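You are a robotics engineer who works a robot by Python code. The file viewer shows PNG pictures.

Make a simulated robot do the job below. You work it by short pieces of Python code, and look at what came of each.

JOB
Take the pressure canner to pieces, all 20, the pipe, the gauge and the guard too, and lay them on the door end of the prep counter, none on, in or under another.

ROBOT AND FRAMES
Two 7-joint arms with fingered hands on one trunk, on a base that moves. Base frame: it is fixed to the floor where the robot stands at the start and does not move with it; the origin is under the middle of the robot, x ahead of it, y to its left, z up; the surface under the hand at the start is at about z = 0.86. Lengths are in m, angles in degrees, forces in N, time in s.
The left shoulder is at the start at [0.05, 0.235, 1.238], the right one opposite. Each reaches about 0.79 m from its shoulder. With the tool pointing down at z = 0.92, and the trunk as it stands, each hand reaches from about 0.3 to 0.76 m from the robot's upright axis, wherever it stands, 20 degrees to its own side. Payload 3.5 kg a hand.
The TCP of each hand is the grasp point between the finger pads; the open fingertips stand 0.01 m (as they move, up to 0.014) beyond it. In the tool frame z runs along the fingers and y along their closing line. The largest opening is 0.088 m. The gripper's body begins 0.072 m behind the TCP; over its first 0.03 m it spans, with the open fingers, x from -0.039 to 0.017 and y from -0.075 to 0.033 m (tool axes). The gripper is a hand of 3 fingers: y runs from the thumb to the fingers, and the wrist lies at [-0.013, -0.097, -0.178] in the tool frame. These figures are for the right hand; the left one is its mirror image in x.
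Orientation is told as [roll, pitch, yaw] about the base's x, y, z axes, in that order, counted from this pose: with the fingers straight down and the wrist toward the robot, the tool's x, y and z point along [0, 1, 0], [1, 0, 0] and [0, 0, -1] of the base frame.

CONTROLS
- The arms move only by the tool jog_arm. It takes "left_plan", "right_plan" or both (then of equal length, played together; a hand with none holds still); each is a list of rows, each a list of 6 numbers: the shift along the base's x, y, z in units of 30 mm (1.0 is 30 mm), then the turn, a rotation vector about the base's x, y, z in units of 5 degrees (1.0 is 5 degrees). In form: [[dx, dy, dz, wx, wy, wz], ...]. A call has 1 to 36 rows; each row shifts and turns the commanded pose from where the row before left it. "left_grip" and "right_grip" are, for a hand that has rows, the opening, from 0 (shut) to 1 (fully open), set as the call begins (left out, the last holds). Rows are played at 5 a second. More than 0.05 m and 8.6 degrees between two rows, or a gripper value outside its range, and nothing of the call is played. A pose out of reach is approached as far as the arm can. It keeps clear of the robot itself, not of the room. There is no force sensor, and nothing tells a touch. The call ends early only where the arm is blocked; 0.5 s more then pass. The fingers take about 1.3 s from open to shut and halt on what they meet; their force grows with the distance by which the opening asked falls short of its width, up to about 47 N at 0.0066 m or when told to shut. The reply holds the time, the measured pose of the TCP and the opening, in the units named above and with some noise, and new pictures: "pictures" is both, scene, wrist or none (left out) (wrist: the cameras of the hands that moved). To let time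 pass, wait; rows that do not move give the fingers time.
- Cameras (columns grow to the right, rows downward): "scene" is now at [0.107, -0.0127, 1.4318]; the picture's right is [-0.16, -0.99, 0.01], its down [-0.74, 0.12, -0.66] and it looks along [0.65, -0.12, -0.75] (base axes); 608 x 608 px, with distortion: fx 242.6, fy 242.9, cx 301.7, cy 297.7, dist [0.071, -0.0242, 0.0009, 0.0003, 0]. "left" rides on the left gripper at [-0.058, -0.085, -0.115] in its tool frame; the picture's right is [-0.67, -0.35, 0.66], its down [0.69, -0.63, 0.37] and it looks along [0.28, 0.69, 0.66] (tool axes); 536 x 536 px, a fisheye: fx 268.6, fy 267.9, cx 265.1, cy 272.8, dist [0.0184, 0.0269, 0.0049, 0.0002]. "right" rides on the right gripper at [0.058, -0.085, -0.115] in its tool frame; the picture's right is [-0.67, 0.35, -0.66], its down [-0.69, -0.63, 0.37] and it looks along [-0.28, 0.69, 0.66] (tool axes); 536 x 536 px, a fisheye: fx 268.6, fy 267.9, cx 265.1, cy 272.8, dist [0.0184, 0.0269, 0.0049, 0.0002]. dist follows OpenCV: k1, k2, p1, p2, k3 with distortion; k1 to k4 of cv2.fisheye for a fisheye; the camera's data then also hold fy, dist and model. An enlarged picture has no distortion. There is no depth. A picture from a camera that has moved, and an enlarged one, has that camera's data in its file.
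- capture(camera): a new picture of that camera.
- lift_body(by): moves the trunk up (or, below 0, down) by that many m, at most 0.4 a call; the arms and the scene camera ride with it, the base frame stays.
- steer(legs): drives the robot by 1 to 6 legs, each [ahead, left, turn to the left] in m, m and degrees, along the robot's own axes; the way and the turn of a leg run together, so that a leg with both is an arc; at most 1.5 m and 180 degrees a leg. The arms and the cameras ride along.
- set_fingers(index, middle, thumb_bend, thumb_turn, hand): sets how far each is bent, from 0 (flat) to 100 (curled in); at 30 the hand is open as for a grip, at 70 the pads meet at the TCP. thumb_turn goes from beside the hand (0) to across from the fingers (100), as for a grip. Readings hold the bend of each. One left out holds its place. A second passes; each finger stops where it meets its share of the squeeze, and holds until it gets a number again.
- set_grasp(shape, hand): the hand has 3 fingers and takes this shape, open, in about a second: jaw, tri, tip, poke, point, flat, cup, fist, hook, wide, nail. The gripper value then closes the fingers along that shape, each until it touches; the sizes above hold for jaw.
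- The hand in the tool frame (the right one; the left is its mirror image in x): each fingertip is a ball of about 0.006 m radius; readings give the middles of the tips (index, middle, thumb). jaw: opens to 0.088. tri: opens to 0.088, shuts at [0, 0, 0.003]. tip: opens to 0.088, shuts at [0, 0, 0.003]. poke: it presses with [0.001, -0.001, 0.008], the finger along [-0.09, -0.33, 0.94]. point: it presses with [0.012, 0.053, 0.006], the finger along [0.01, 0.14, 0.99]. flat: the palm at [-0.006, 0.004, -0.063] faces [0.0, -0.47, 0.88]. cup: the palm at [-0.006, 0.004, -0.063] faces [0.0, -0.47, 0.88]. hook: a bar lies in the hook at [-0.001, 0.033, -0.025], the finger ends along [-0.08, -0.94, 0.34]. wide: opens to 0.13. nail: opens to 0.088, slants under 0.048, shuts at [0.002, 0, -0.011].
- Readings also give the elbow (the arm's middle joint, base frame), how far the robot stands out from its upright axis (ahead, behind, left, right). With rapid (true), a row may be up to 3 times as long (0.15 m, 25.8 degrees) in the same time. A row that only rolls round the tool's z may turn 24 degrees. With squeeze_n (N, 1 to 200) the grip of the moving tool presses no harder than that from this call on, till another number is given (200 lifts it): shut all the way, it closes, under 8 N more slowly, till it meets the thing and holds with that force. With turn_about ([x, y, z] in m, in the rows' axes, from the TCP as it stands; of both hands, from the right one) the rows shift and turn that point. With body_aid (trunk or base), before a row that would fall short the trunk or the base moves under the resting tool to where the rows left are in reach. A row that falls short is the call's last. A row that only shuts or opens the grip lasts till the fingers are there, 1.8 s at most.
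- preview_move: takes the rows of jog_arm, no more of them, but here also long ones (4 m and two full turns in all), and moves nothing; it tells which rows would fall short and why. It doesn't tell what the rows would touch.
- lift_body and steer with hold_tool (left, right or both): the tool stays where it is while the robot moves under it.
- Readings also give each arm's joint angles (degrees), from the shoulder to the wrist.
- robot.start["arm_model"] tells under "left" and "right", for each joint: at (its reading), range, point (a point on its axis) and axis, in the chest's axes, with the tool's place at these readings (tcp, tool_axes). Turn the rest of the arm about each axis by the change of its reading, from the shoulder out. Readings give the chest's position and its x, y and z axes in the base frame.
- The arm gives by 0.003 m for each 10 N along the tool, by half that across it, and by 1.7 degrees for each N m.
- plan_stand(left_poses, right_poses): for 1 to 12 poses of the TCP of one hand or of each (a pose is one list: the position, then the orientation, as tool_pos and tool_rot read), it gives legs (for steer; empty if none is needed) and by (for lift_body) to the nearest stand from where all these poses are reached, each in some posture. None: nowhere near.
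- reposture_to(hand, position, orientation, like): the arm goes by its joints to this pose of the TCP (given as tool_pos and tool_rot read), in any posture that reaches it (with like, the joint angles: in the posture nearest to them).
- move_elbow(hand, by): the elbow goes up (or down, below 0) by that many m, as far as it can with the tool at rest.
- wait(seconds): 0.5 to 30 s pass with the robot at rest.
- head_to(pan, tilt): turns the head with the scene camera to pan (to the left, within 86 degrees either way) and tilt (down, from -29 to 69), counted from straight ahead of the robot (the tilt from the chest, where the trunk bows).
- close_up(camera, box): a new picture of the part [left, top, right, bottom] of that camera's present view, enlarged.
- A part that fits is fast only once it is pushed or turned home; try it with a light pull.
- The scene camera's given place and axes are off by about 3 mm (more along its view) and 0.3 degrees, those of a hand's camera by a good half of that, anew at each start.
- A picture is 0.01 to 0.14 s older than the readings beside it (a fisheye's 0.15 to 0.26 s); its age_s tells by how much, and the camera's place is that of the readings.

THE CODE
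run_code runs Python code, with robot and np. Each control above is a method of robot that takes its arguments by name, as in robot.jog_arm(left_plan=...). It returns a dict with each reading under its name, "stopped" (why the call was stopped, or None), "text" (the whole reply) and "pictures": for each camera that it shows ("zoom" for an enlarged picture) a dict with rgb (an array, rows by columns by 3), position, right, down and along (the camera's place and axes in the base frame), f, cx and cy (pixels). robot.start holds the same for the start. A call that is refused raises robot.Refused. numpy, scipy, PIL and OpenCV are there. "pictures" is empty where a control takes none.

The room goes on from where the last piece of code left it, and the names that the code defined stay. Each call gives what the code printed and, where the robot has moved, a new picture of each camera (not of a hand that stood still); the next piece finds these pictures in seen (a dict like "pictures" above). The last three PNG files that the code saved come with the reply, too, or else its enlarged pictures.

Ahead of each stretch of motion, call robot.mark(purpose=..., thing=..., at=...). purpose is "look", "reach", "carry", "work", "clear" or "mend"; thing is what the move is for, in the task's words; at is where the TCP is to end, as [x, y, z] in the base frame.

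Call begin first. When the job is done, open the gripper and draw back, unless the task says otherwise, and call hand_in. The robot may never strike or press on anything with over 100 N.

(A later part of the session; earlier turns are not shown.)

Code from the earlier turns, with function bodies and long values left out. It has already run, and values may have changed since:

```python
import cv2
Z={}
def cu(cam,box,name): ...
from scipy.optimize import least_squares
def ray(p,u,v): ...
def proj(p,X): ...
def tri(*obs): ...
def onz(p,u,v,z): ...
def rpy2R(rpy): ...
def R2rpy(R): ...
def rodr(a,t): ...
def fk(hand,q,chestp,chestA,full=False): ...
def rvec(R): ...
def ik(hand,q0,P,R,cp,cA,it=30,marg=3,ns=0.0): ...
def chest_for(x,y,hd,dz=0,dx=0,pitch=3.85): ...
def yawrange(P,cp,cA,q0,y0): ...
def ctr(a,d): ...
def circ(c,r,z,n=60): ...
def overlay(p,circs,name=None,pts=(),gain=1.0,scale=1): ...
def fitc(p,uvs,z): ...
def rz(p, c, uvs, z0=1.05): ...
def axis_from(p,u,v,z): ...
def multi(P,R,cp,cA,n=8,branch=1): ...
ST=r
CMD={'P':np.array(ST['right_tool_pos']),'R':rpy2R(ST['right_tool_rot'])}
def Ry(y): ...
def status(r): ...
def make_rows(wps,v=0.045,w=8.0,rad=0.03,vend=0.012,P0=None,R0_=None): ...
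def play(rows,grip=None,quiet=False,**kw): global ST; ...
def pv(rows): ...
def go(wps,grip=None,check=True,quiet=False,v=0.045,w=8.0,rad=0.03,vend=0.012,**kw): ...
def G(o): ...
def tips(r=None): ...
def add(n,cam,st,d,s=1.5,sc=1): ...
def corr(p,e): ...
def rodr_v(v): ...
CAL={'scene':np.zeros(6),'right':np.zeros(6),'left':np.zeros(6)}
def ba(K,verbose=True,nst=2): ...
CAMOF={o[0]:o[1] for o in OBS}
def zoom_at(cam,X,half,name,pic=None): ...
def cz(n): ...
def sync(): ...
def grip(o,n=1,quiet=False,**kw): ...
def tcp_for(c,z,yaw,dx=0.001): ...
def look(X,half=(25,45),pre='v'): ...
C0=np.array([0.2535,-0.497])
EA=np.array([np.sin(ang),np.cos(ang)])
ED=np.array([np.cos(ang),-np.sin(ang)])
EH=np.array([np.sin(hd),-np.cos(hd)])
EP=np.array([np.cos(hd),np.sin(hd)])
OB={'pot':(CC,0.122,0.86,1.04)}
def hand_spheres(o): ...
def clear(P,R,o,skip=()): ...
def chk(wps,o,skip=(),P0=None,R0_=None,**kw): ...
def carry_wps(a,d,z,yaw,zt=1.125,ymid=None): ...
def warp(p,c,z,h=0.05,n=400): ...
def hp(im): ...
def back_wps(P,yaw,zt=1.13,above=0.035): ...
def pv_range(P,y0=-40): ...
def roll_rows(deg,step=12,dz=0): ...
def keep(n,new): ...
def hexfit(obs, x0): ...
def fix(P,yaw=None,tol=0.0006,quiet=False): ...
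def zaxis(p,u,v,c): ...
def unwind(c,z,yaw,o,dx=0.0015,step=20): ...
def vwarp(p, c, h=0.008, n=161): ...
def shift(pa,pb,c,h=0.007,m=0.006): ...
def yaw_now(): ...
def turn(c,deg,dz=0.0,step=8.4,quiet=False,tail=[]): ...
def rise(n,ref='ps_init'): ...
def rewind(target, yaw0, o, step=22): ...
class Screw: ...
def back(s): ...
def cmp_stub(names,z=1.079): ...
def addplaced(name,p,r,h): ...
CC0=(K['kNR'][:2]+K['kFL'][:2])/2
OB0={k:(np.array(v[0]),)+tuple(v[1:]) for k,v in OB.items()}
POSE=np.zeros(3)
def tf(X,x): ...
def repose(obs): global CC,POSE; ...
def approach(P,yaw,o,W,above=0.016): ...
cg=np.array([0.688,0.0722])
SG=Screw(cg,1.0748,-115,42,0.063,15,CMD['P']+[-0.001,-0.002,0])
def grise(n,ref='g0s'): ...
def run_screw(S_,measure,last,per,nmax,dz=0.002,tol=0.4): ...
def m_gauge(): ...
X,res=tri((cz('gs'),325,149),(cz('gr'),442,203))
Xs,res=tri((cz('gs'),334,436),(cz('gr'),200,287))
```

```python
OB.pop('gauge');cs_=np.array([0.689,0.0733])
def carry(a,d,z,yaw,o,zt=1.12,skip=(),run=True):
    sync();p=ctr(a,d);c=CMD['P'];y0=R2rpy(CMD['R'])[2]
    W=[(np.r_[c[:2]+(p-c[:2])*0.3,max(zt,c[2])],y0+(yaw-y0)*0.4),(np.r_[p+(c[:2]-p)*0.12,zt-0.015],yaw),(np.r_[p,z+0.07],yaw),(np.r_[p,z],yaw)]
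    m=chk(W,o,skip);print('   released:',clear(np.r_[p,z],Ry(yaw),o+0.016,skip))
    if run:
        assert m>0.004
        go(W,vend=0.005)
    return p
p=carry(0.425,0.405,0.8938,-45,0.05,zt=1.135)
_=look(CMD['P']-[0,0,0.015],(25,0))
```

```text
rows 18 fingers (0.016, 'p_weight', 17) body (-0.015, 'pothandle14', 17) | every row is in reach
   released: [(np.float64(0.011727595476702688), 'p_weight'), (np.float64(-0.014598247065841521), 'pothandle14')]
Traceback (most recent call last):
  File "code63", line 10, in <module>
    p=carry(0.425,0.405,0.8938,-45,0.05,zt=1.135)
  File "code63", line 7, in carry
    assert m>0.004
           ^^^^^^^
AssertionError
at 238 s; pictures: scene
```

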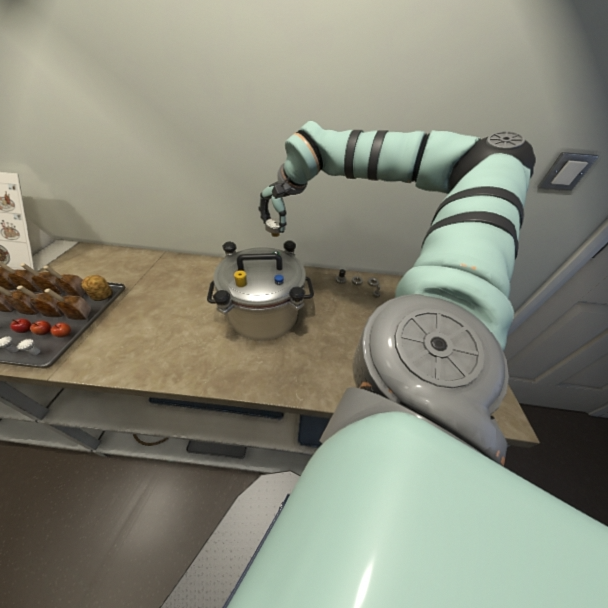

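```python
print('left handle',tri((cz('a2'),86,275),(cz('t0'),38,398)),tri((cz('a2'),135,375),(cz('t0'),25,490)))
print('right handle',tri((cz('s4'),503,106),(cz('t0'),570,367)),tri((cz('s4'),556,283),(cz('t0'),588,458)))
sync()
for a,d in [(0.425,0.405),(0.37,0.41),(0.36,0.345),(0.30,0.35),(0.42,0.34),(0.30,0.29),(0.36,0.285),(0.42,0.28),(0.48,0.48),(0.30,0.235)]:
    out=[]
    for yaw in(-150,-120,-90,-60,-45,-30,-10,10,30,50):
        p=ctr(a,d);c=CMD['P'];y0=R2rpy(CMD['R'])[2];z=0.875
        cl=min(clear(np.r_[p,zz],Ry(yaw),0.04)[1][0] for zz in(z,z+0.04,z+0.08))
        if cl<0.008: continue
        W=[(np.r_[c[:2]+(p-c[:2])*0.3,1.13],y0+(yaw-y0)*0.4),(np.r_[p+(c[:2]-p)*0.12,1.12],yaw),(np.r_[p,z+0.07],yaw),(np.r_[p,z],yaw)]
        rows=make_rows(W)[0]
        if len(rows)<=36 and 'every' in pv(rows): out.append((yaw,round(float(cl),3)))
    print((a,d),out)
```

```text
left handle (array([0.6434, 0.2548, 0.9663]), array([0.4525, 0.4525])) (array([0.5756, 0.2476, 0.9669]), array([0.224, 0.224]))
right handle (array([ 0.6561, -0.0203,  0.9788]), array([0.6789, 0.6789])) (array([ 0.61  , -0.0279,  0.957 ]), array([1.3734, 1.3734]))
(0.425, 0.405) [(10, 0.015)]
(0.37, 0.41) [(-90, 0.01), (-60, 0.02), (-45, 0.01), (-30, 0.017), (-10, 0.038)]
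(0.36, 0.345) [(-150, 0.046), (-120, 0.011), (-30, 0.012)]
(0.3, 0.35) [(-150, 0.02), (-120, 0.036), (-90, 0.046), (-60, 0.038), (-45, 0.034), (-30, 0.031)]
(0.42, 0.34) [(-150, 0.008)]
(0.3, 0.29) [(-150, 0.063), (-120, 0.049), (-90, 0.044), (-60, 0.049), (-45, 0.057)]
(0.36, 0.285) [(-150, 0.027)]
(0.42, 0.28) []
(0.48, 0.48) []
(0.3, 0.235) [(-150, 0.068), (-120, 0.042), (-90, 0.056), (-60, 0.057)]
at 238 s; pictures: scene
```

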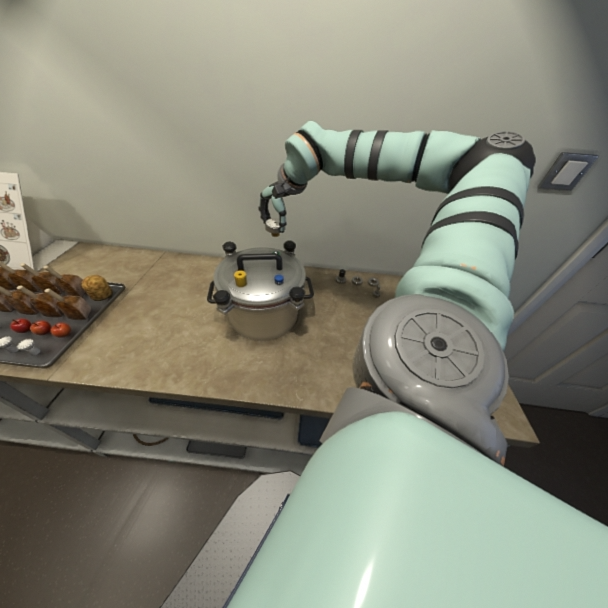

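```python
for k in [k for k in OB if k.startswith('pothandle')]: OB.pop(k);OB0.pop(k)
for sg in(-1,1):
    for i,(s,e) in enumerate([(-0.036,0.12),(-0.036,0.139),(-0.018,0.139),(0,0.139),(0.018,0.139),(0.036,0.139),(0.036,0.12)]):
        k='pothandle%d%d'%(sg,i);OB0[k]=(CC0+sg*EH*e+EP*s,0.01,0.956,0.978);OB[k]=(tf(OB0[k][0],POSE),)+OB0[k][1:]
p=carry(0.372,0.41,0.8938,-15,0.05,zt=1.135)
_=look(CMD['P']-[0,0,0.015],(25,0))
```

```text
rows 14 fingers (0.024, 'p_ring2', 13) body (0.052, 'pothandle13', 13) | every row is in reach
   released: [(np.float64(0.018985183930411365), 'p_ring2'), (np.float64(0.051795725145608415), 'pothandle13')]
t 242.3 stop None P [0.7173, -0.1937, 0.8937] [0.1, -0.1, -14.9] open 0.0424 q [76.9, 109.2, -132.1, 93.6, -148.9, 29.9, -72.1] elb [0.4576, -0.2489, 1.3025]
   tips [[0.0051, 0.0255, 0.0033], [-0.0095, 0.0269, 0.0028], [0.0005, -0.0309, 0.0031]] bend [52.0, 51.0, 49.0, 100.0]
at 242 s; pictures: scene, right, vs.png
```

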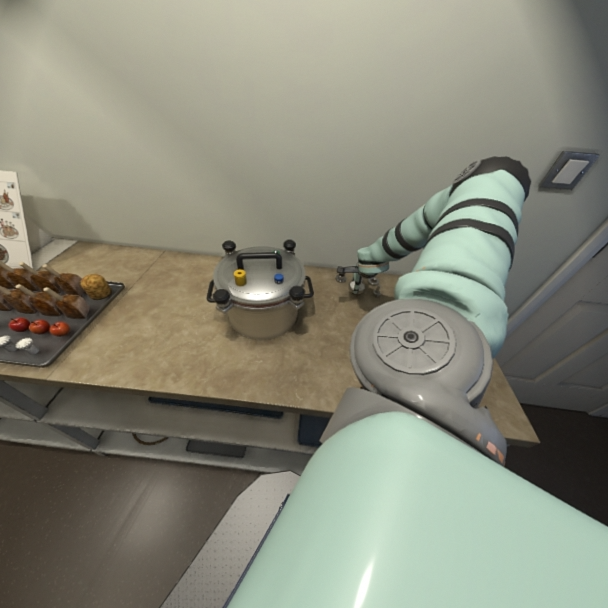

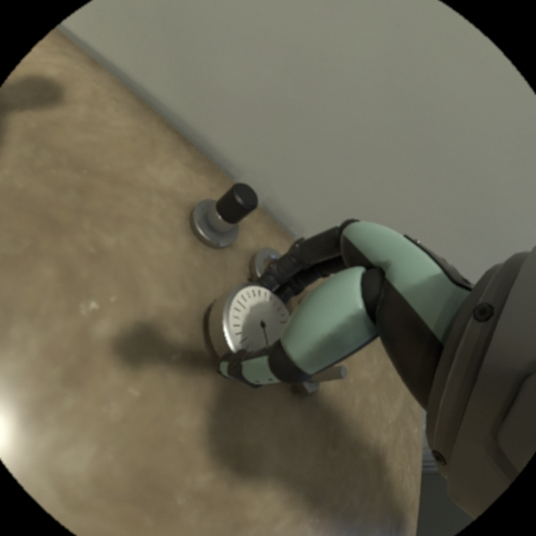

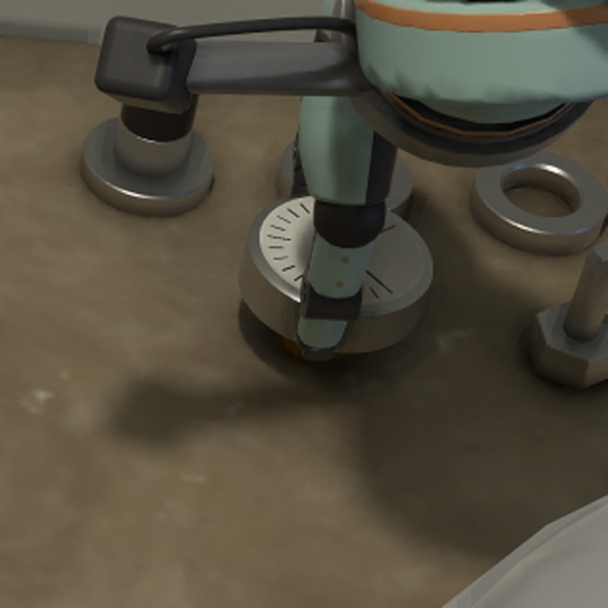

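```python
play([[0,0,-0.05,0,0,0]],quiet=True)
robot.mark(purpose='clear',thing='gauge',at=list(CMD['P']+[0,0,0.07]))
grip(0.066)
addplaced('gauge',p,0.027,0.035)
_=look(CMD['P']-[0,0,0.015],(25,0),'u')
P=np.r_[cs_,1.085];c=CMD['P'];u=(P[:2]-c[:2])/np.linalg.norm(P[:2]-c[:2])
W=[(c+[0,0,0.07],None),(np.r_[c[:2]+u*0.05,1.11],-40),(np.r_[P[:2],1.115],-110),(P,-110)]
assert chk(W,0.066,('p_gauge',),rad=0.022)>0.005
robot.mark(purpose='reach',thing='gauge seal',at=list(np.r_[cs_,1.044]))
go(W,rad=0.022)
ST=robot.set_grasp(shape='nail',hand='right');status(ST)
_=look(np.r_[cs_,1.06],(30,70))
```

```text
t 244.3 stop None P [0.7184, -0.1951, 0.8916] [0.1, -0.1, -14.9] open 0.0686 q [76.6, 108.8, -132.2, 93.3, -149.2, 29.6, -71.2] elb [0.4567, -0.2446, 1.3006]
   tips [[0.0048, 0.0391, 0.004], [-0.0088, 0.0384, 0.0043], [-0.0003, -0.0403, 0.0032]] bend [40.0, 40.0, 38.0, 98.0]
rows 17 fingers (0.023, 'p_ring2', 0) body (0.054, 'pothandle13', 0) | every row is in reach
t 248.8 stop None P [0.6894, 0.0734, 1.0818] [0.3, -0.2, -109.7] open 0.0681 q [100.4, 71.0, -112.3, 57.9, -131.6, 146.9, -79.3] elb [0.5103, -0.0375, 1.3115]
   tips [[0.0048, 0.0391, 0.004], [-0.0085, 0.0386, 0.0031], [-0.0003, -0.0403, 0.0032]] bend [40.0, 40.0, 39.0, 98.0]
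t 249.7 stop None P [0.6891, 0.0731, 1.0835] [0.3, -0.1, -109.7] open 0.0809 q [100.4, 70.9, -112.4, 57.7, -131.6, 147.0, -79.4] elb [0.5115, -0.0357, 1.3138]
   tips [[-0.0001, 0.0472, 0.0041], [-0.0086, -0.003, -0.0354], [-0.0003, -0.0503, 0.0016]] bend [32.0, 90.0, 33.0, 97.0]
at 250 s; pictures: scene, right, us.png, vs.png, vr.png
```

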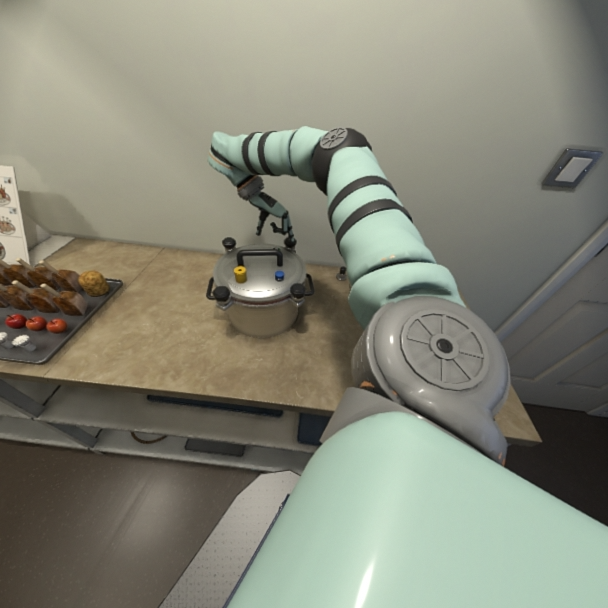

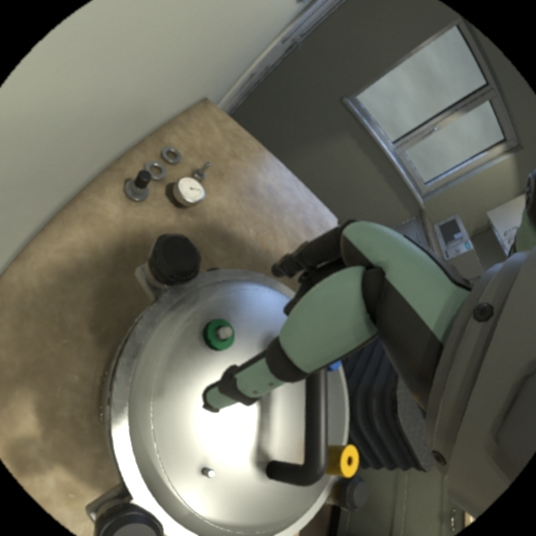

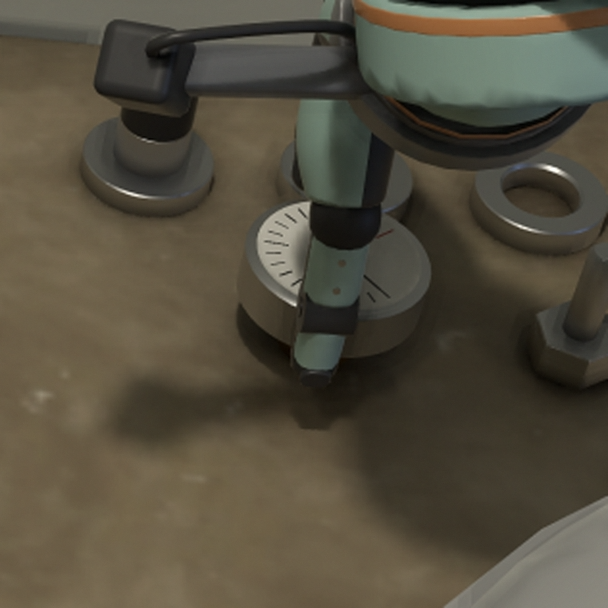

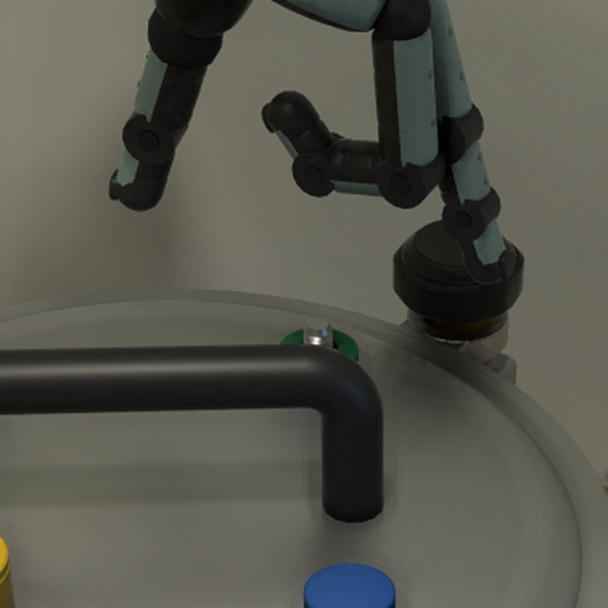

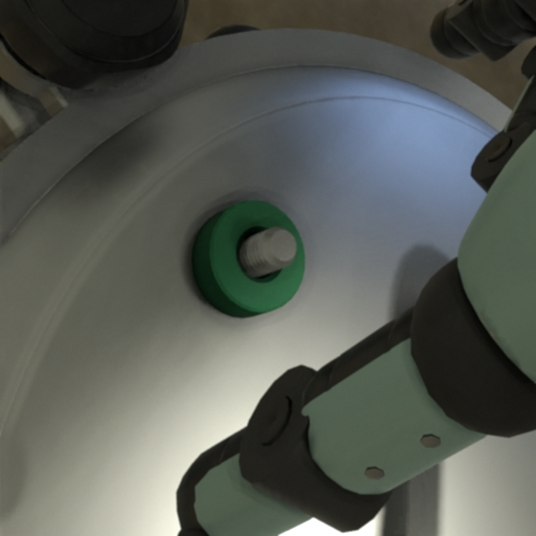

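```python
keep('vs','se_s');keep('vr','se_r')
Xs,res=tri((cz('se_s'),318,328),(cz('se_r'),283,246),(cz('gr'),200,287));print('stud top',Xs,res)
Xc,res=tri((cz('se_r'),257,255),(cz('gr'),182,295),(cz('se_s'),319,347));print('seal top centre',Xc,res)
print('seal top',rz(cz('se_r'),Xs,[(210,250),(304,258),(250,201),(262,311),(222,290)],1.045))
print('seal bottom',rz(cz('se_r'),Xs,[(192,258),(200,228),(203,295),(235,317)],1.04))
sync()
go([(np.r_[cs_,1.056],-110)],grip=G(0.034),v=0.012)
_=look(np.r_[cs_,1.05],(22,50));print(tips())
```

```text
stud top [0.6876 0.0728 1.0529] [1.2979 1.7416 2.0474]
seal top centre [0.688  0.0727 1.0454] [1.3647 1.6488 0.4347]
seal top (array([0.0106, 1.0465]), np.float64(0.0014))
seal bottom (array([0.0111, 1.0406]), np.float64(0.0014))
t 253.1 stop None P [0.6886, 0.0727, 1.056] [-0.2, -0.2, -109.8] open 0.0383 q [93.3, 69.2, -107.9, 56.1, -129.3, 141.9, -75.0] elb [0.5142, -0.0373, 1.299]
   tips [[0.0007, 0.0229, -0.0104], [-0.0083, -0.0027, -0.0401], [0.0002, -0.0235, -0.0112]] bend [64.0, 93.0, 39.0, 100.0]
[[0.6815 0.0509 1.0665]
 [0.6819 0.0781 1.0961]
 [0.6968 0.0948 1.0671]]
at 253 s; pictures: scene, right, vs.png, vr.png
```

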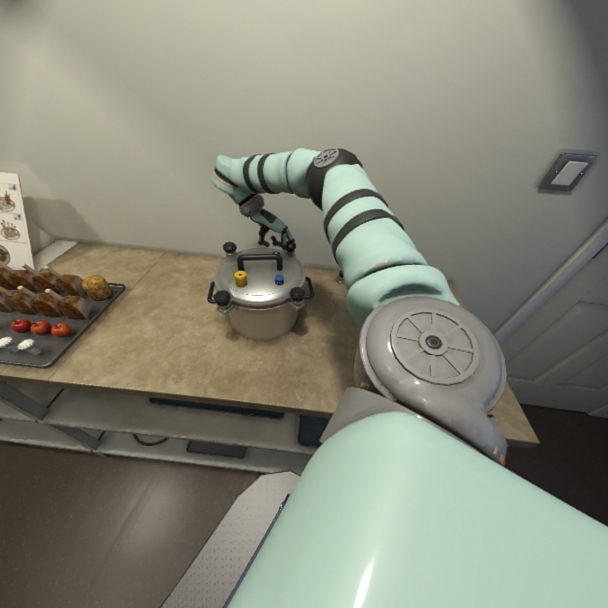

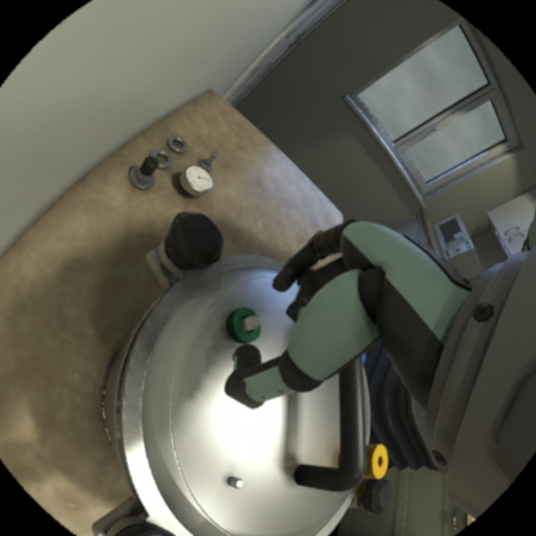

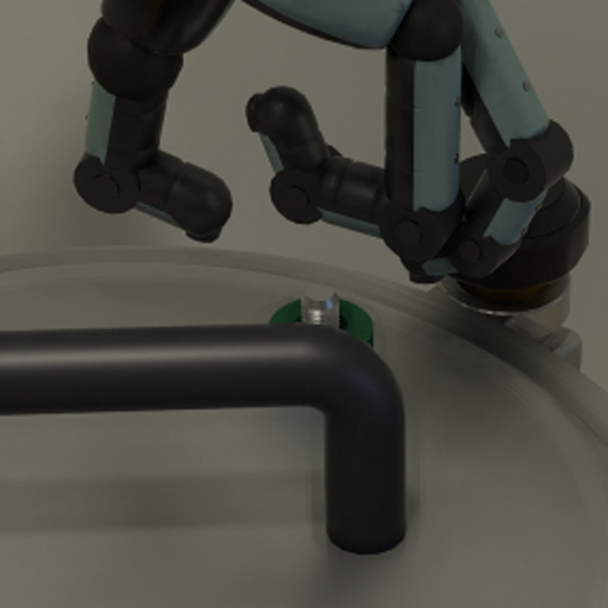

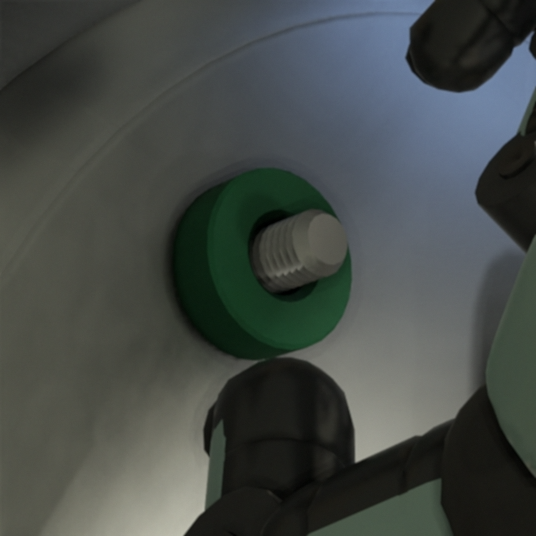

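```python
cs_=np.array([0.688,0.0727])
sync()
P=tcp_for(cs_,1.0338,-110,-0.001)
go([(P,-110)],v=0.008,vend=0.004)
grip(0,squeeze_n=5)
_=look(np.r_[cs_,1.045],(22,50),'u')
robot.mark(purpose='carry',thing='gauge seal',at=list(np.r_[ctr(0.435,0.415),0.858]))
play([[0,0,x/30,0,0,0] for x in(4,6,8,8,8,8,6)])
_=look(np.r_[cs_,1.07],(25,0))
```

```text
t 254.2 stop None P [0.6868, 0.0727, 1.0336] [-0.1, 0.1, -110.3] open 0.0341 q [89.6, 69.1, -104.7, 57.0, -128.0, 138.5, -70.5] elb [0.5166, -0.0343, 1.2887]
   tips [[0.0007, 0.0229, -0.0104], [-0.0087, -0.0033, -0.039], [0.0019, -0.0231, -0.0117]] bend [64.0, 93.0, 44.0, 100.0]
t 255.9 stop None P [0.6859, 0.0735, 1.0329] [-0.1, 0.1, -110.4] open 0.0155 q [89.6, 69.1, -104.7, 57.0, -128.0, 138.5, -70.4] elb [0.5166, -0.0343, 1.2887]
   tips [[0.0014, 0.013, -0.0098], [-0.0078, -0.0034, -0.0454], [0.0016, -0.0163, -0.0121]] bend [72.0, 97.0, 50.0, 100.0]
t 257.8 stop None P [0.6862, 0.0733, 1.0803] [-0.1, 0.0, -110.4] open 0.0156 q [98.0, 70.3, -111.2, 57.1, -129.7, 144.9, -77.1] elb [0.5098, -0.036, 1.3168]
   tips [[0.0016, 0.0136, -0.0102], [-0.0075, -0.0023, -0.0476], [0.0023, -0.0162, -0.0107]] bend [72.0, 100.0, 50.0, 100.0]
at 258 s; pictures: scene, right, us.png, ur.png, vs.png
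```

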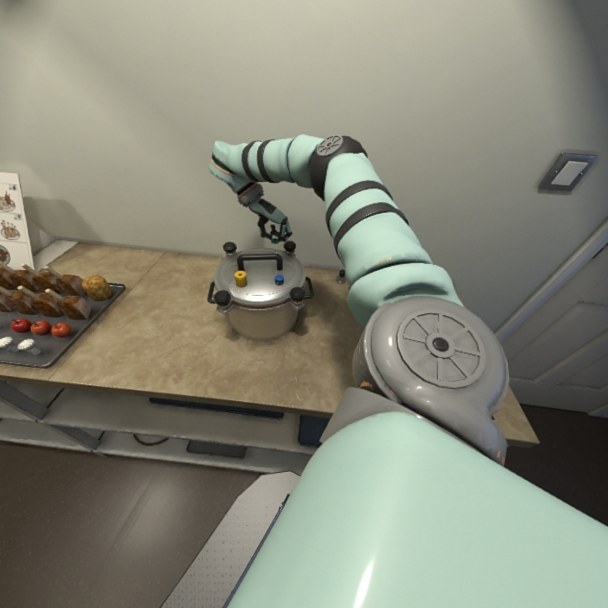

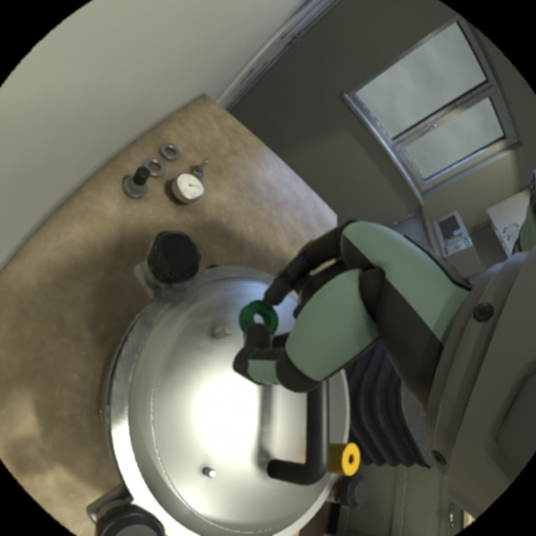

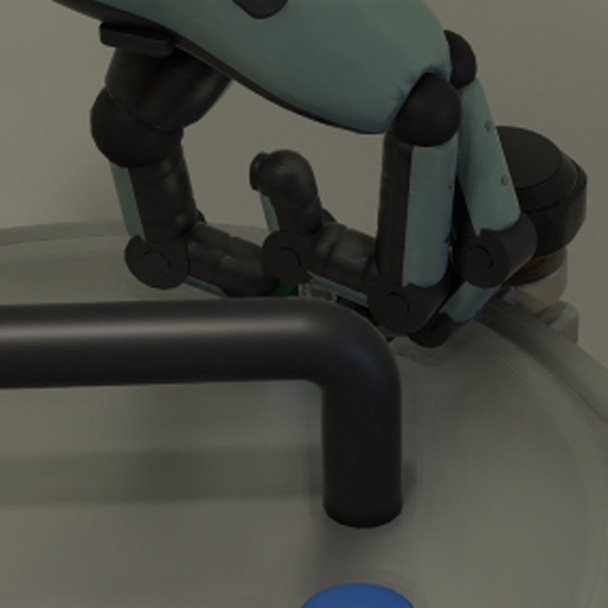

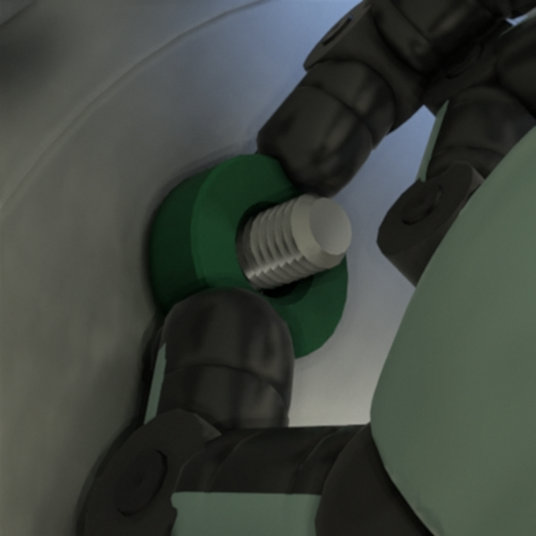

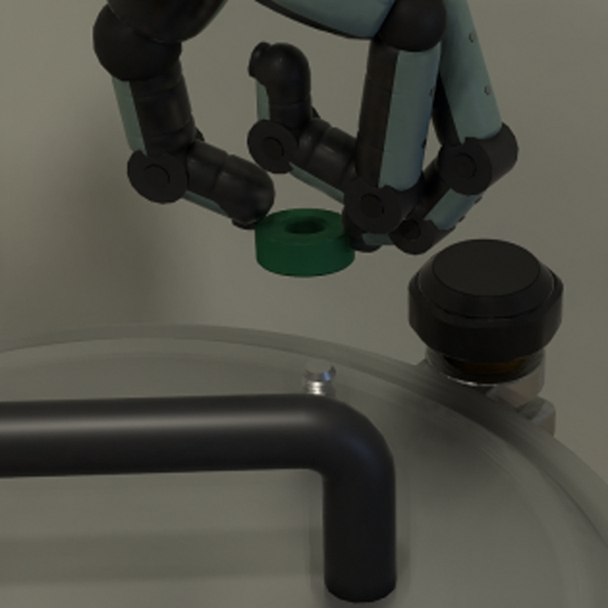

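```python
def options(slots,z,o,yaws=(-170,-150,-130,-110,-90,-60,-45,-30,-10,10,30)):
    sync()
    for a,d in slots:
        out=[]
        for yaw in yaws:
            p=ctr(a,d);c=CMD['P'];y0=R2rpy(CMD['R'])[2]
            cl=[min(clear(np.r_[p,zz],Ry(yaw),o)[j][0] for zz in(z,z+0.04,z+0.08)) for j in(0,1)]
            if cl[1]<0.008 or cl[0]<0.004: continue
            W=[(np.r_[c[:2]+(p-c[:2])*0.3,1.12],y0+((yaw-y0))*0.4),(np.r_[p+(c[:2]-p)*0.12,1.105],yaw),(np.r_[p,z+0.07],yaw),(np.r_[p,z],yaw)]
            rows=make_rows(W)[0]
            if len(rows)<=36 and 'every' in pv(rows): out.append((yaw,round(float(cl[0]),3),round(float(cl[1]),3)))
        print((a,d),out)
options([(0.43,0.41),(0.42,0.35),(0.40,0.35),(0.365,0.345),(0.40,0.29),(0.36,0.285),(0.36,0.23)],0.868,0.07)
```

```text
(0.43, 0.41) []
(0.42, 0.35) [(-170, 0.03, 0.026), (-150, 0.044, 0.02)]
(0.4, 0.35) [(-170, 0.011, 0.012), (-150, 0.026, 0.022), (-130, 0.039, 0.016)]
(0.365, 0.345) [(-130, 0.018, 0.016), (-110, 0.032, 0.022), (-90, 0.036, 0.015), (-60, 0.016, 0.012)]
(0.4, 0.29) [(-170, 0.049, 0.041), (-150, 0.065, 0.016), (-30, 0.037, 0.011)]
(0.36, 0.285) [(-170, 0.041, 0.051), (-150, 0.052, 0.045), (-130, 0.068, 0.025), (-110, 0.086, 0.012), (-90, 0.088, 0.015), (-45, 0.054, 0.016), (-30, 0.044, 0.041)]
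(0.36, 0.23) [(-170, 0.096, 0.06), (-150, 0.106, 0.035), (-130, 0.095, 0.019), (-110, 0.091, 0.014), (-90, 0.097, 0.009), (-60, 0.116, 0.026), (-45, 0.105, 0.034)]
at 258 s; pictures: scene
```

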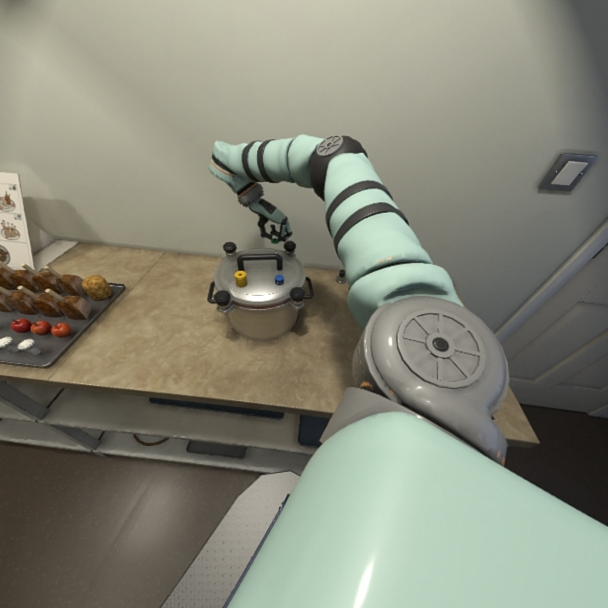

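```python
p=carry(0.415,0.35,0.858,-152,0.07,zt=1.11)
_=look(CMD['P']+[0,0,0.008],(25,50))
```

```text
rows 13 fingers (0.029, 'lidhandle8', 0) body (0.028, 'kFR', 12) | every row is in reach
   released: [(np.float64(0.041039269256339626), 'p_gauge'), (np.float64(0.027510994920051532), 'kFR')]
t 261.7 stop None P [0.6651, -0.1421, 0.8596] [0.0, 0.0, -152.1] open 0.0001 q [54.6, 79.3, -101.1, 48.6, -89.1, 107.4, -41.2] elb [0.5119, -0.142, 1.2036]
   tips [[0.0034, 0.002, -0.0099], [-0.0079, -0.0037, -0.0449], [0.002, -0.0067, -0.0121]] bend [76.0, 98.0, 53.0, 100.0]
at 262 s; pictures: scene, right, vs.png, vr.png
```

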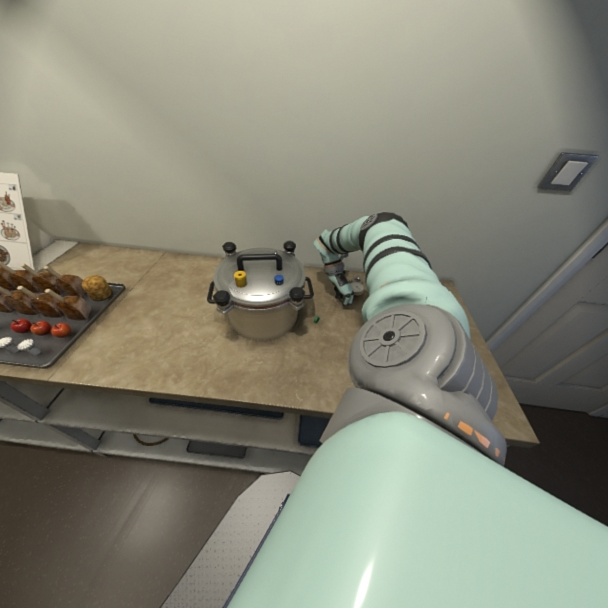

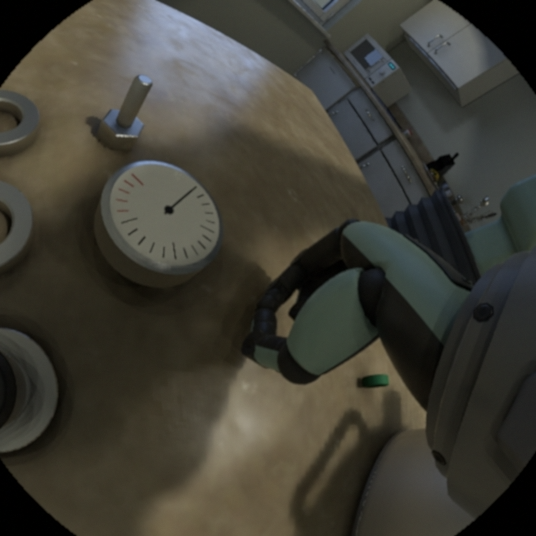

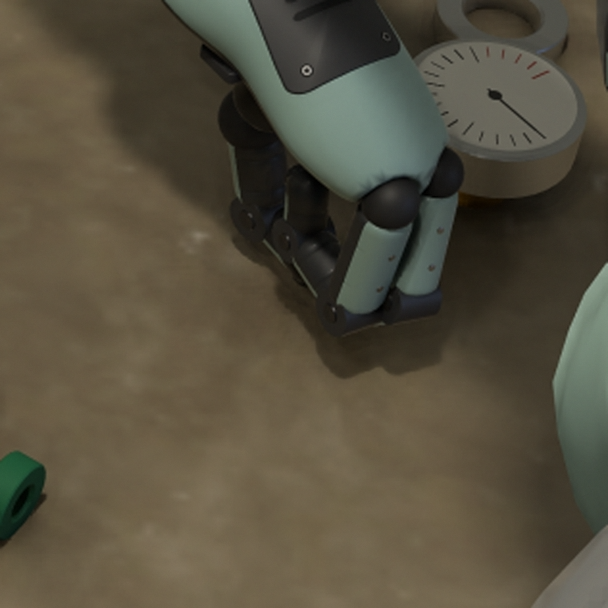

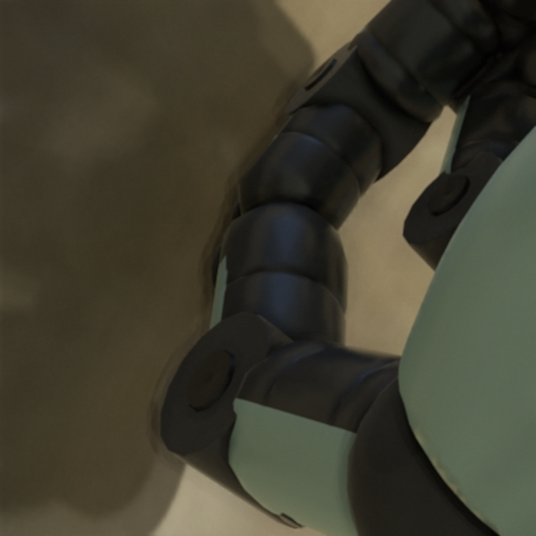

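```python
Z['m_r']=robot.capture(camera='right')['pictures']['right'];CAMOF['m_r']='right'
X,res=tri((cz('m_r'),375,381),(corr(seen['scene'],CAL['scene']),317,320));print(X,res,(X[:2]-C0)@np.stack([EA,ED],1))
ps=zoom_at('scene',X,15,'ms');pr=zoom_at('right',X,30,'mr')
```

```text
[ 0.5885 -0.051   0.8711] [0.6502 0.6502] [0.4931 0.2607]
at 262 s; pictures: ms.png, mr.png
```

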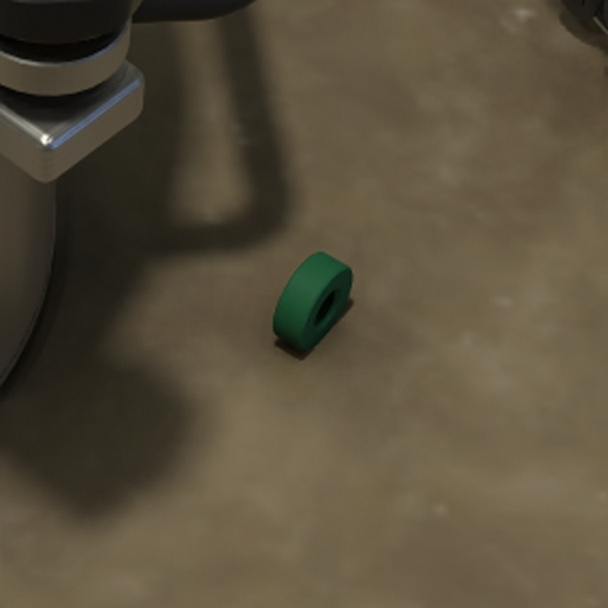

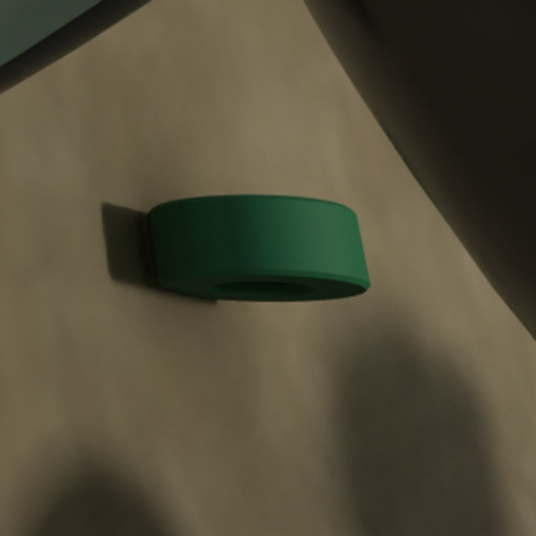

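```python
def seal_pts(x,n=48):
    a=np.array([np.cos(x[3]),np.sin(x[3]),0]);e=np.array([-a[1],a[0],0]);t=np.linspace(0,2*np.pi,n,endpoint=False)
    ring=np.outer(np.cos(t),e)*x[4]+np.outer(np.sin(t),[0,0,1])*x[4]
    return np.vstack([x[:3]+ring+a*x[5]/2,x[:3]+ring-a*x[5]/2])
def green_hull(p):
    r,g,b=[p['rgb'][...,i].astype(int) for i in range(3)]
    m=((g>r*1.35+2)&(g>b*1.1)).astype(np.uint8);m=cv2.morphologyEx(m,cv2.MORPH_OPEN,np.ones((3,3)))
    n,lab,st,ce=cv2.connectedComponentsWithStats(m);k=1+np.argmin([np.linalg.norm(ce[i]-np.array(m.shape)/2)+(1e3 if st[i,4]<300 else 0) for i in range(1,n)])
    return np.argwhere(lab==k)[:,::-1].astype(float)
th=np.linspace(0,2*np.pi,24,endpoint=False);DIRS=np.stack([np.cos(th),np.sin(th)],1)
H=[(cz(n),(green_hull(cz(n))@DIRS.T).max(0)) for n in('ms','mr')]
s=least_squares(lambda x:np.concatenate([(proj(p,seal_pts(x))@DIRS.T).max(0)-h for p,h in H]),np.r_[X,np.radians(60),0.011,0.008],x_scale=[.001]*3+[.1,.001,.001])
print(s.x,np.degrees(s.x[3]),np.abs(s.fun).max());SEAL=s.x.copy()
ps=zoom_at('scene',[0.62,-0.02,0.96],25,'hs')
overlay(ps,[],'hs',[np.r_[OB[k][0],0.967] for k in OB if k.startswith('pothandle1')])
print([OB[k][0] for k in OB if k.startswith('pothandle1')])
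```

```text
[ 0.5887 -0.051   0.8713  0.8727  0.0108  0.0072] 50.00280750475135 8.825497555102572
[array([ 0.5975, -0.01  ]), array([ 0.5989, -0.0289]), array([ 0.6168, -0.0276]), array([ 0.6348, -0.0263]), array([ 0.6527, -0.025 ]), array([ 0.6707, -0.0237]), array([ 0.6693, -0.0047])]
at 262 s; pictures: hs.png
```

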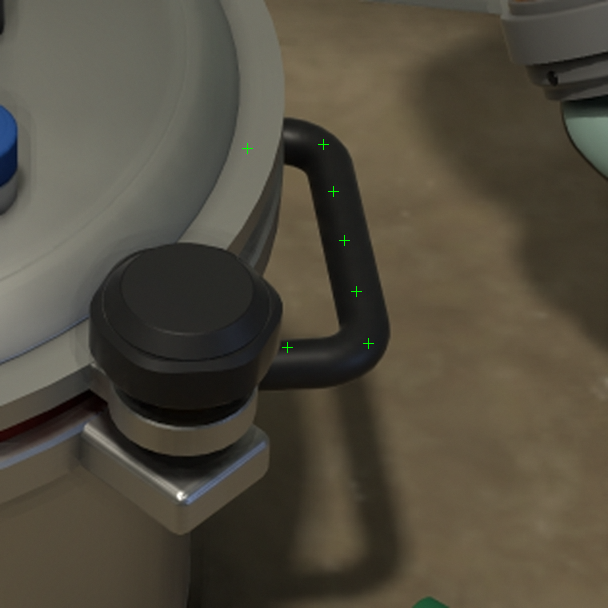

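```python
def Rl(yaw,lx=0,ly=0): return Ry(yaw)@rodr_v([np.radians(lx),0,0])@rodr_v([0,np.radians(ly),0])
print(Rl(50,-15)@np.array([-0.013,-0.097,-0.178]),Rl(50,15)@np.array([-0.013,-0.097,-0.178]))
BODY=[([-0.003,0.02,-0.07],0.013),([-0.017,0.02,-0.07],0.013),([-0.01,-0.012,-0.08],0.026),([-0.011,-0.04,-0.1],0.036),([-0.012,-0.06,-0.125],0.046),([-0.013,-0.097,-0.178],0.07),([0.06,-0.095,-0.125],0.032),([0,-0.035,-0.05],0.018)]
sync();c=CMD['P'];Pg=np.r_[SEAL[:2],0.8765]
for name,ys in(('ccw',(-90,-20,50)),('cw',(-205,-260,-310))):
    Rg=Rl(50,-15);ax=-Rg[:,2]
    W=[(c+[0,0,0.06],None),(np.array([0.62,-0.19,0.98]),ys[0]),(np.array([0.57,-0.16,0.99]),ys[1]),(Pg+ax*0.09+[-0.01,-0.012,0],Rg),(Pg+ax*0.03,Rg),(Pg,Rg)]
    print(name);chk(W,0.022,rad=0.015)
print(robot.preview_move(right_plan=make_rows([(Pg+[-0.03,-0.04,0.1],Rg)],v=0.1,w=20)[0])['text'])
```

```text
[-0.0799 -0.1154  0.1468] [-0.0207 -0.0448  0.197 ]
ccw
rows 31 fingers (-0.0, 'pothandle11', 28) body (0.002, 'pothandle11', 30) | right hand would fall short: row 23, 29, 30, 31 (row 23: joint 2, 5 at its end (1 is at the shoulder); short by 0.006 m and 4.0 degrees; another posture of the arm reaches the last pose; with body_aid the robot looks for a place from which the rows are in reach)
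cw
rows 26 fingers (-0.0, 'pothandle11', 23) body (0.002, 'pothandle11', 25) | every row is in reach
every row is in reach
right fingertips at the last pose, as now bent (base frame): [[0.557, -0.089, 0.987], [0.555, -0.107, 1.019], [0.552, -0.096, 0.987]]
at 262 s; pictures: scene
```

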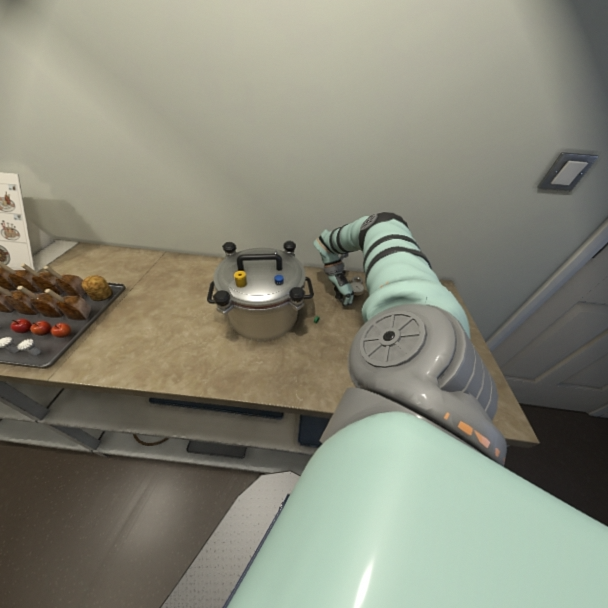

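```python
for lx,ly in [(-20,0),(-25,0),(-15,-15),(-20,-15),(-20,15),(-15,-25)]:
    Rg=Rl(50,lx,ly);ax=-Rg[:,2];Pg=np.r_[SEAL[:2],0.874]+ax*0.003
    W=[(c+[0,0,0.06],None),(np.array([0.62,-0.19,0.97]),-205),(np.array([0.57,-0.17,0.97]),-260),(Pg+ax*0.07+[-0.018,-0.022,0],Rg),(Pg+ax*0.024,Rg),(Pg,Rg)]
    tp=np.array([[0.005,0.016,0.003],[-0.009,0.016,0.003],[0,-0.016,0.003]])@Rg.T+Pg
    print(lx,ly,'tip z',tp[:,2].round(4),end=' ');chk(W,0.02,rad=0.012)
```

```text
-20 0 tip z [0.8795 0.8795 0.8685] rows 26 fingers (0.011, 'pothandle11', 24) body (0.009, 'pothandle11', 25) | every row is in reach
-25 0 tip z [0.8808 0.8808 0.8672] rows 26 fingers (0.016, 'pothandle11', 24) body (0.015, 'pothandle11', 25) | every row is in reach
-15 -15 tip z [0.8769 0.8804 0.8699] rows 26 fingers (0.006, 'pothandle11', 23) body (0.002, 'pothandle11', 25) | every row is in reach
-20 -15 tip z [0.8783 0.8817 0.8685] rows 26 fingers (0.011, 'pothandle11', 24) body (0.008, 'pothandle11', 25) | every row is in reach
-20 15 tip z [0.8807 0.8773 0.8685] rows 26 fingers (0.016, 'pothandle11', 24) body (0.019, 'pothandle11', 25) | every row is in reach
-15 -25 tip z [0.8761 0.8818 0.8699] rows 26 fingers (0.01, 'pothandle11', 24) body (0.003, 'pothandle11', 25) | every row is in reach
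at 262 s; pictures: scene
```

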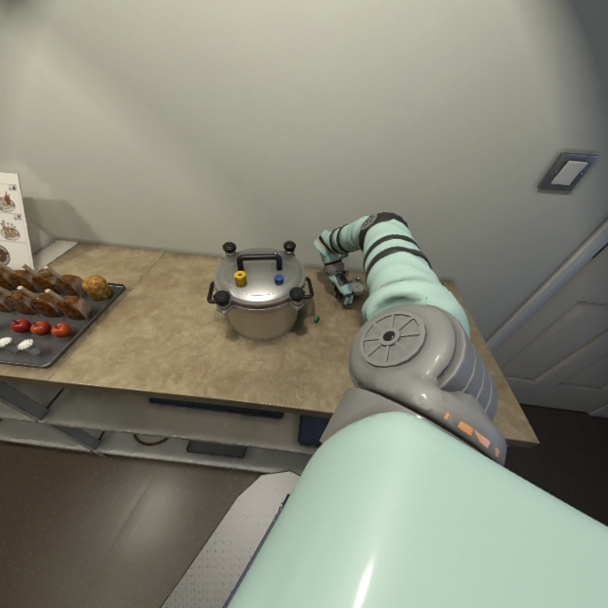

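```python
Rg=Rl(50,-17,15);ax=-Rg[:,2];Pg=np.r_[SEAL[:2],0.875]+ax*0.003+Rg[:,0]*0.001
robot.mark(purpose='mend',thing='gauge seal',at=list(Pg))
go([(c+[0,0,0.05],None),(np.array([0.64,-0.165,0.955]),-180)],rad=0.015,quiet=True)
ST=robot.set_grasp(shape='jaw',hand='right');status(ST)
W=[(np.array([0.57,-0.17,0.97]),-260),(Pg+ax*0.07+[-0.018,-0.022,0],Rg),(Pg+ax*0.024,Rg)]
assert chk(W,0.03,rad=0.012)>0.008
go(W,grip=G(0.026),rad=0.012)
ps,pr=look(SEAL[:3]+[0,0,0.01],(20,45));print(tips())
```

```text
t 264.5 stop None P [0.6404, -0.1652, 0.9549] [0.3, 0.3, -179.7] open 0.0785 q [58.2, 98.3, -98.3, 63.3, -81.1, 113.8, -22.5] elb [0.4882, -0.2037, 1.2763]
   tips [[0.0056, 0.0472, 0.003], [-0.0107, 0.0441, 0.004], [0.0002, -0.0468, 0.0019]] bend [32.0, 34.0, 36.0, 98.0]
rows 20 fingers (0.007, 'pothandle11', 19) body (0.023, 'pothandle11', 19) | every row is in reach
Traceback (most recent call last):
  File "code75", line 6, in <module>
    assert chk(W,0.03,rad=0.012)>0.008
           ^^^^^^^^^^^^^^^^^^^^^^^^^^^
AssertionError
at 265 s; pictures: scene, right
```

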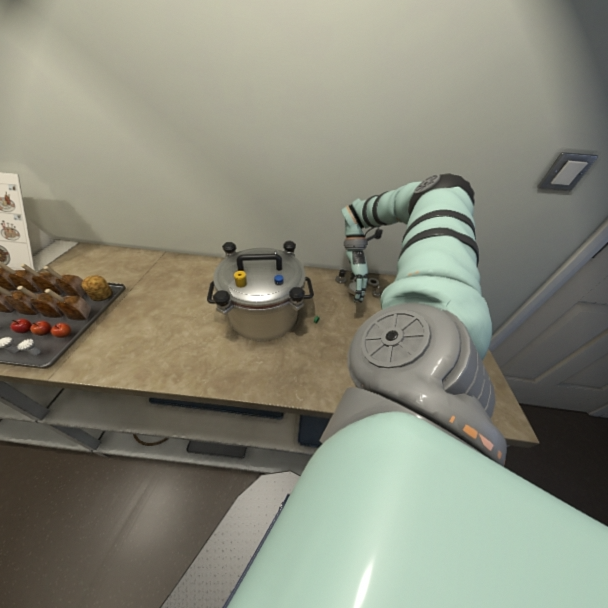

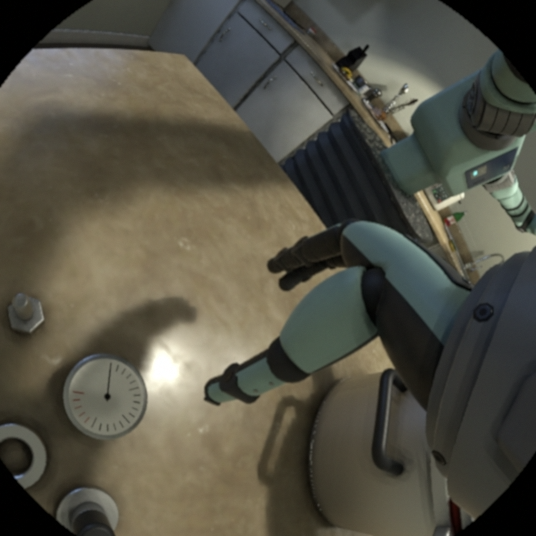

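```python
W[-1]=(Pg+ax*0.02,Rg)
assert chk(W,0.026,rad=0.012)>0.006
go(W,grip=G(0.026),rad=0.012)
ps,pr=look(SEAL[:3]+[0,0,0.01],(20,45));print(tips(),Pg+ax*0.02)
overlay(pr,[],'vr',list(seal_pts(SEAL,8)),gain=1.3)
```

```text
rows 20 fingers (0.01, 'pothandle11', 19) body (0.021, 'pothandle11', 19) | every row is in reach
t 269.1 stop None P [0.5873, -0.0594, 0.8973] [15.0, -16.9, 49.9] open 0.0267 q [65.4, 109.6, -133.2, 105.6, 63.5, 45.2, 15.2] elb [0.4549, -0.2549, 1.3009]
   tips [[0.0051, 0.0191, 0.0036], [-0.0089, 0.0186, 0.0032], [0.0005, -0.0189, 0.002]] bend [59.0, 58.0, 58.0, 100.0]
[[ 0.595  -0.0412  0.9008]
 [ 0.6057 -0.0496  0.8975]
 [ 0.5752 -0.0722  0.8901]] [ 0.5883 -0.0593  0.8965]
at 269 s; pictures: scene, right, vs.png, vr.png
```

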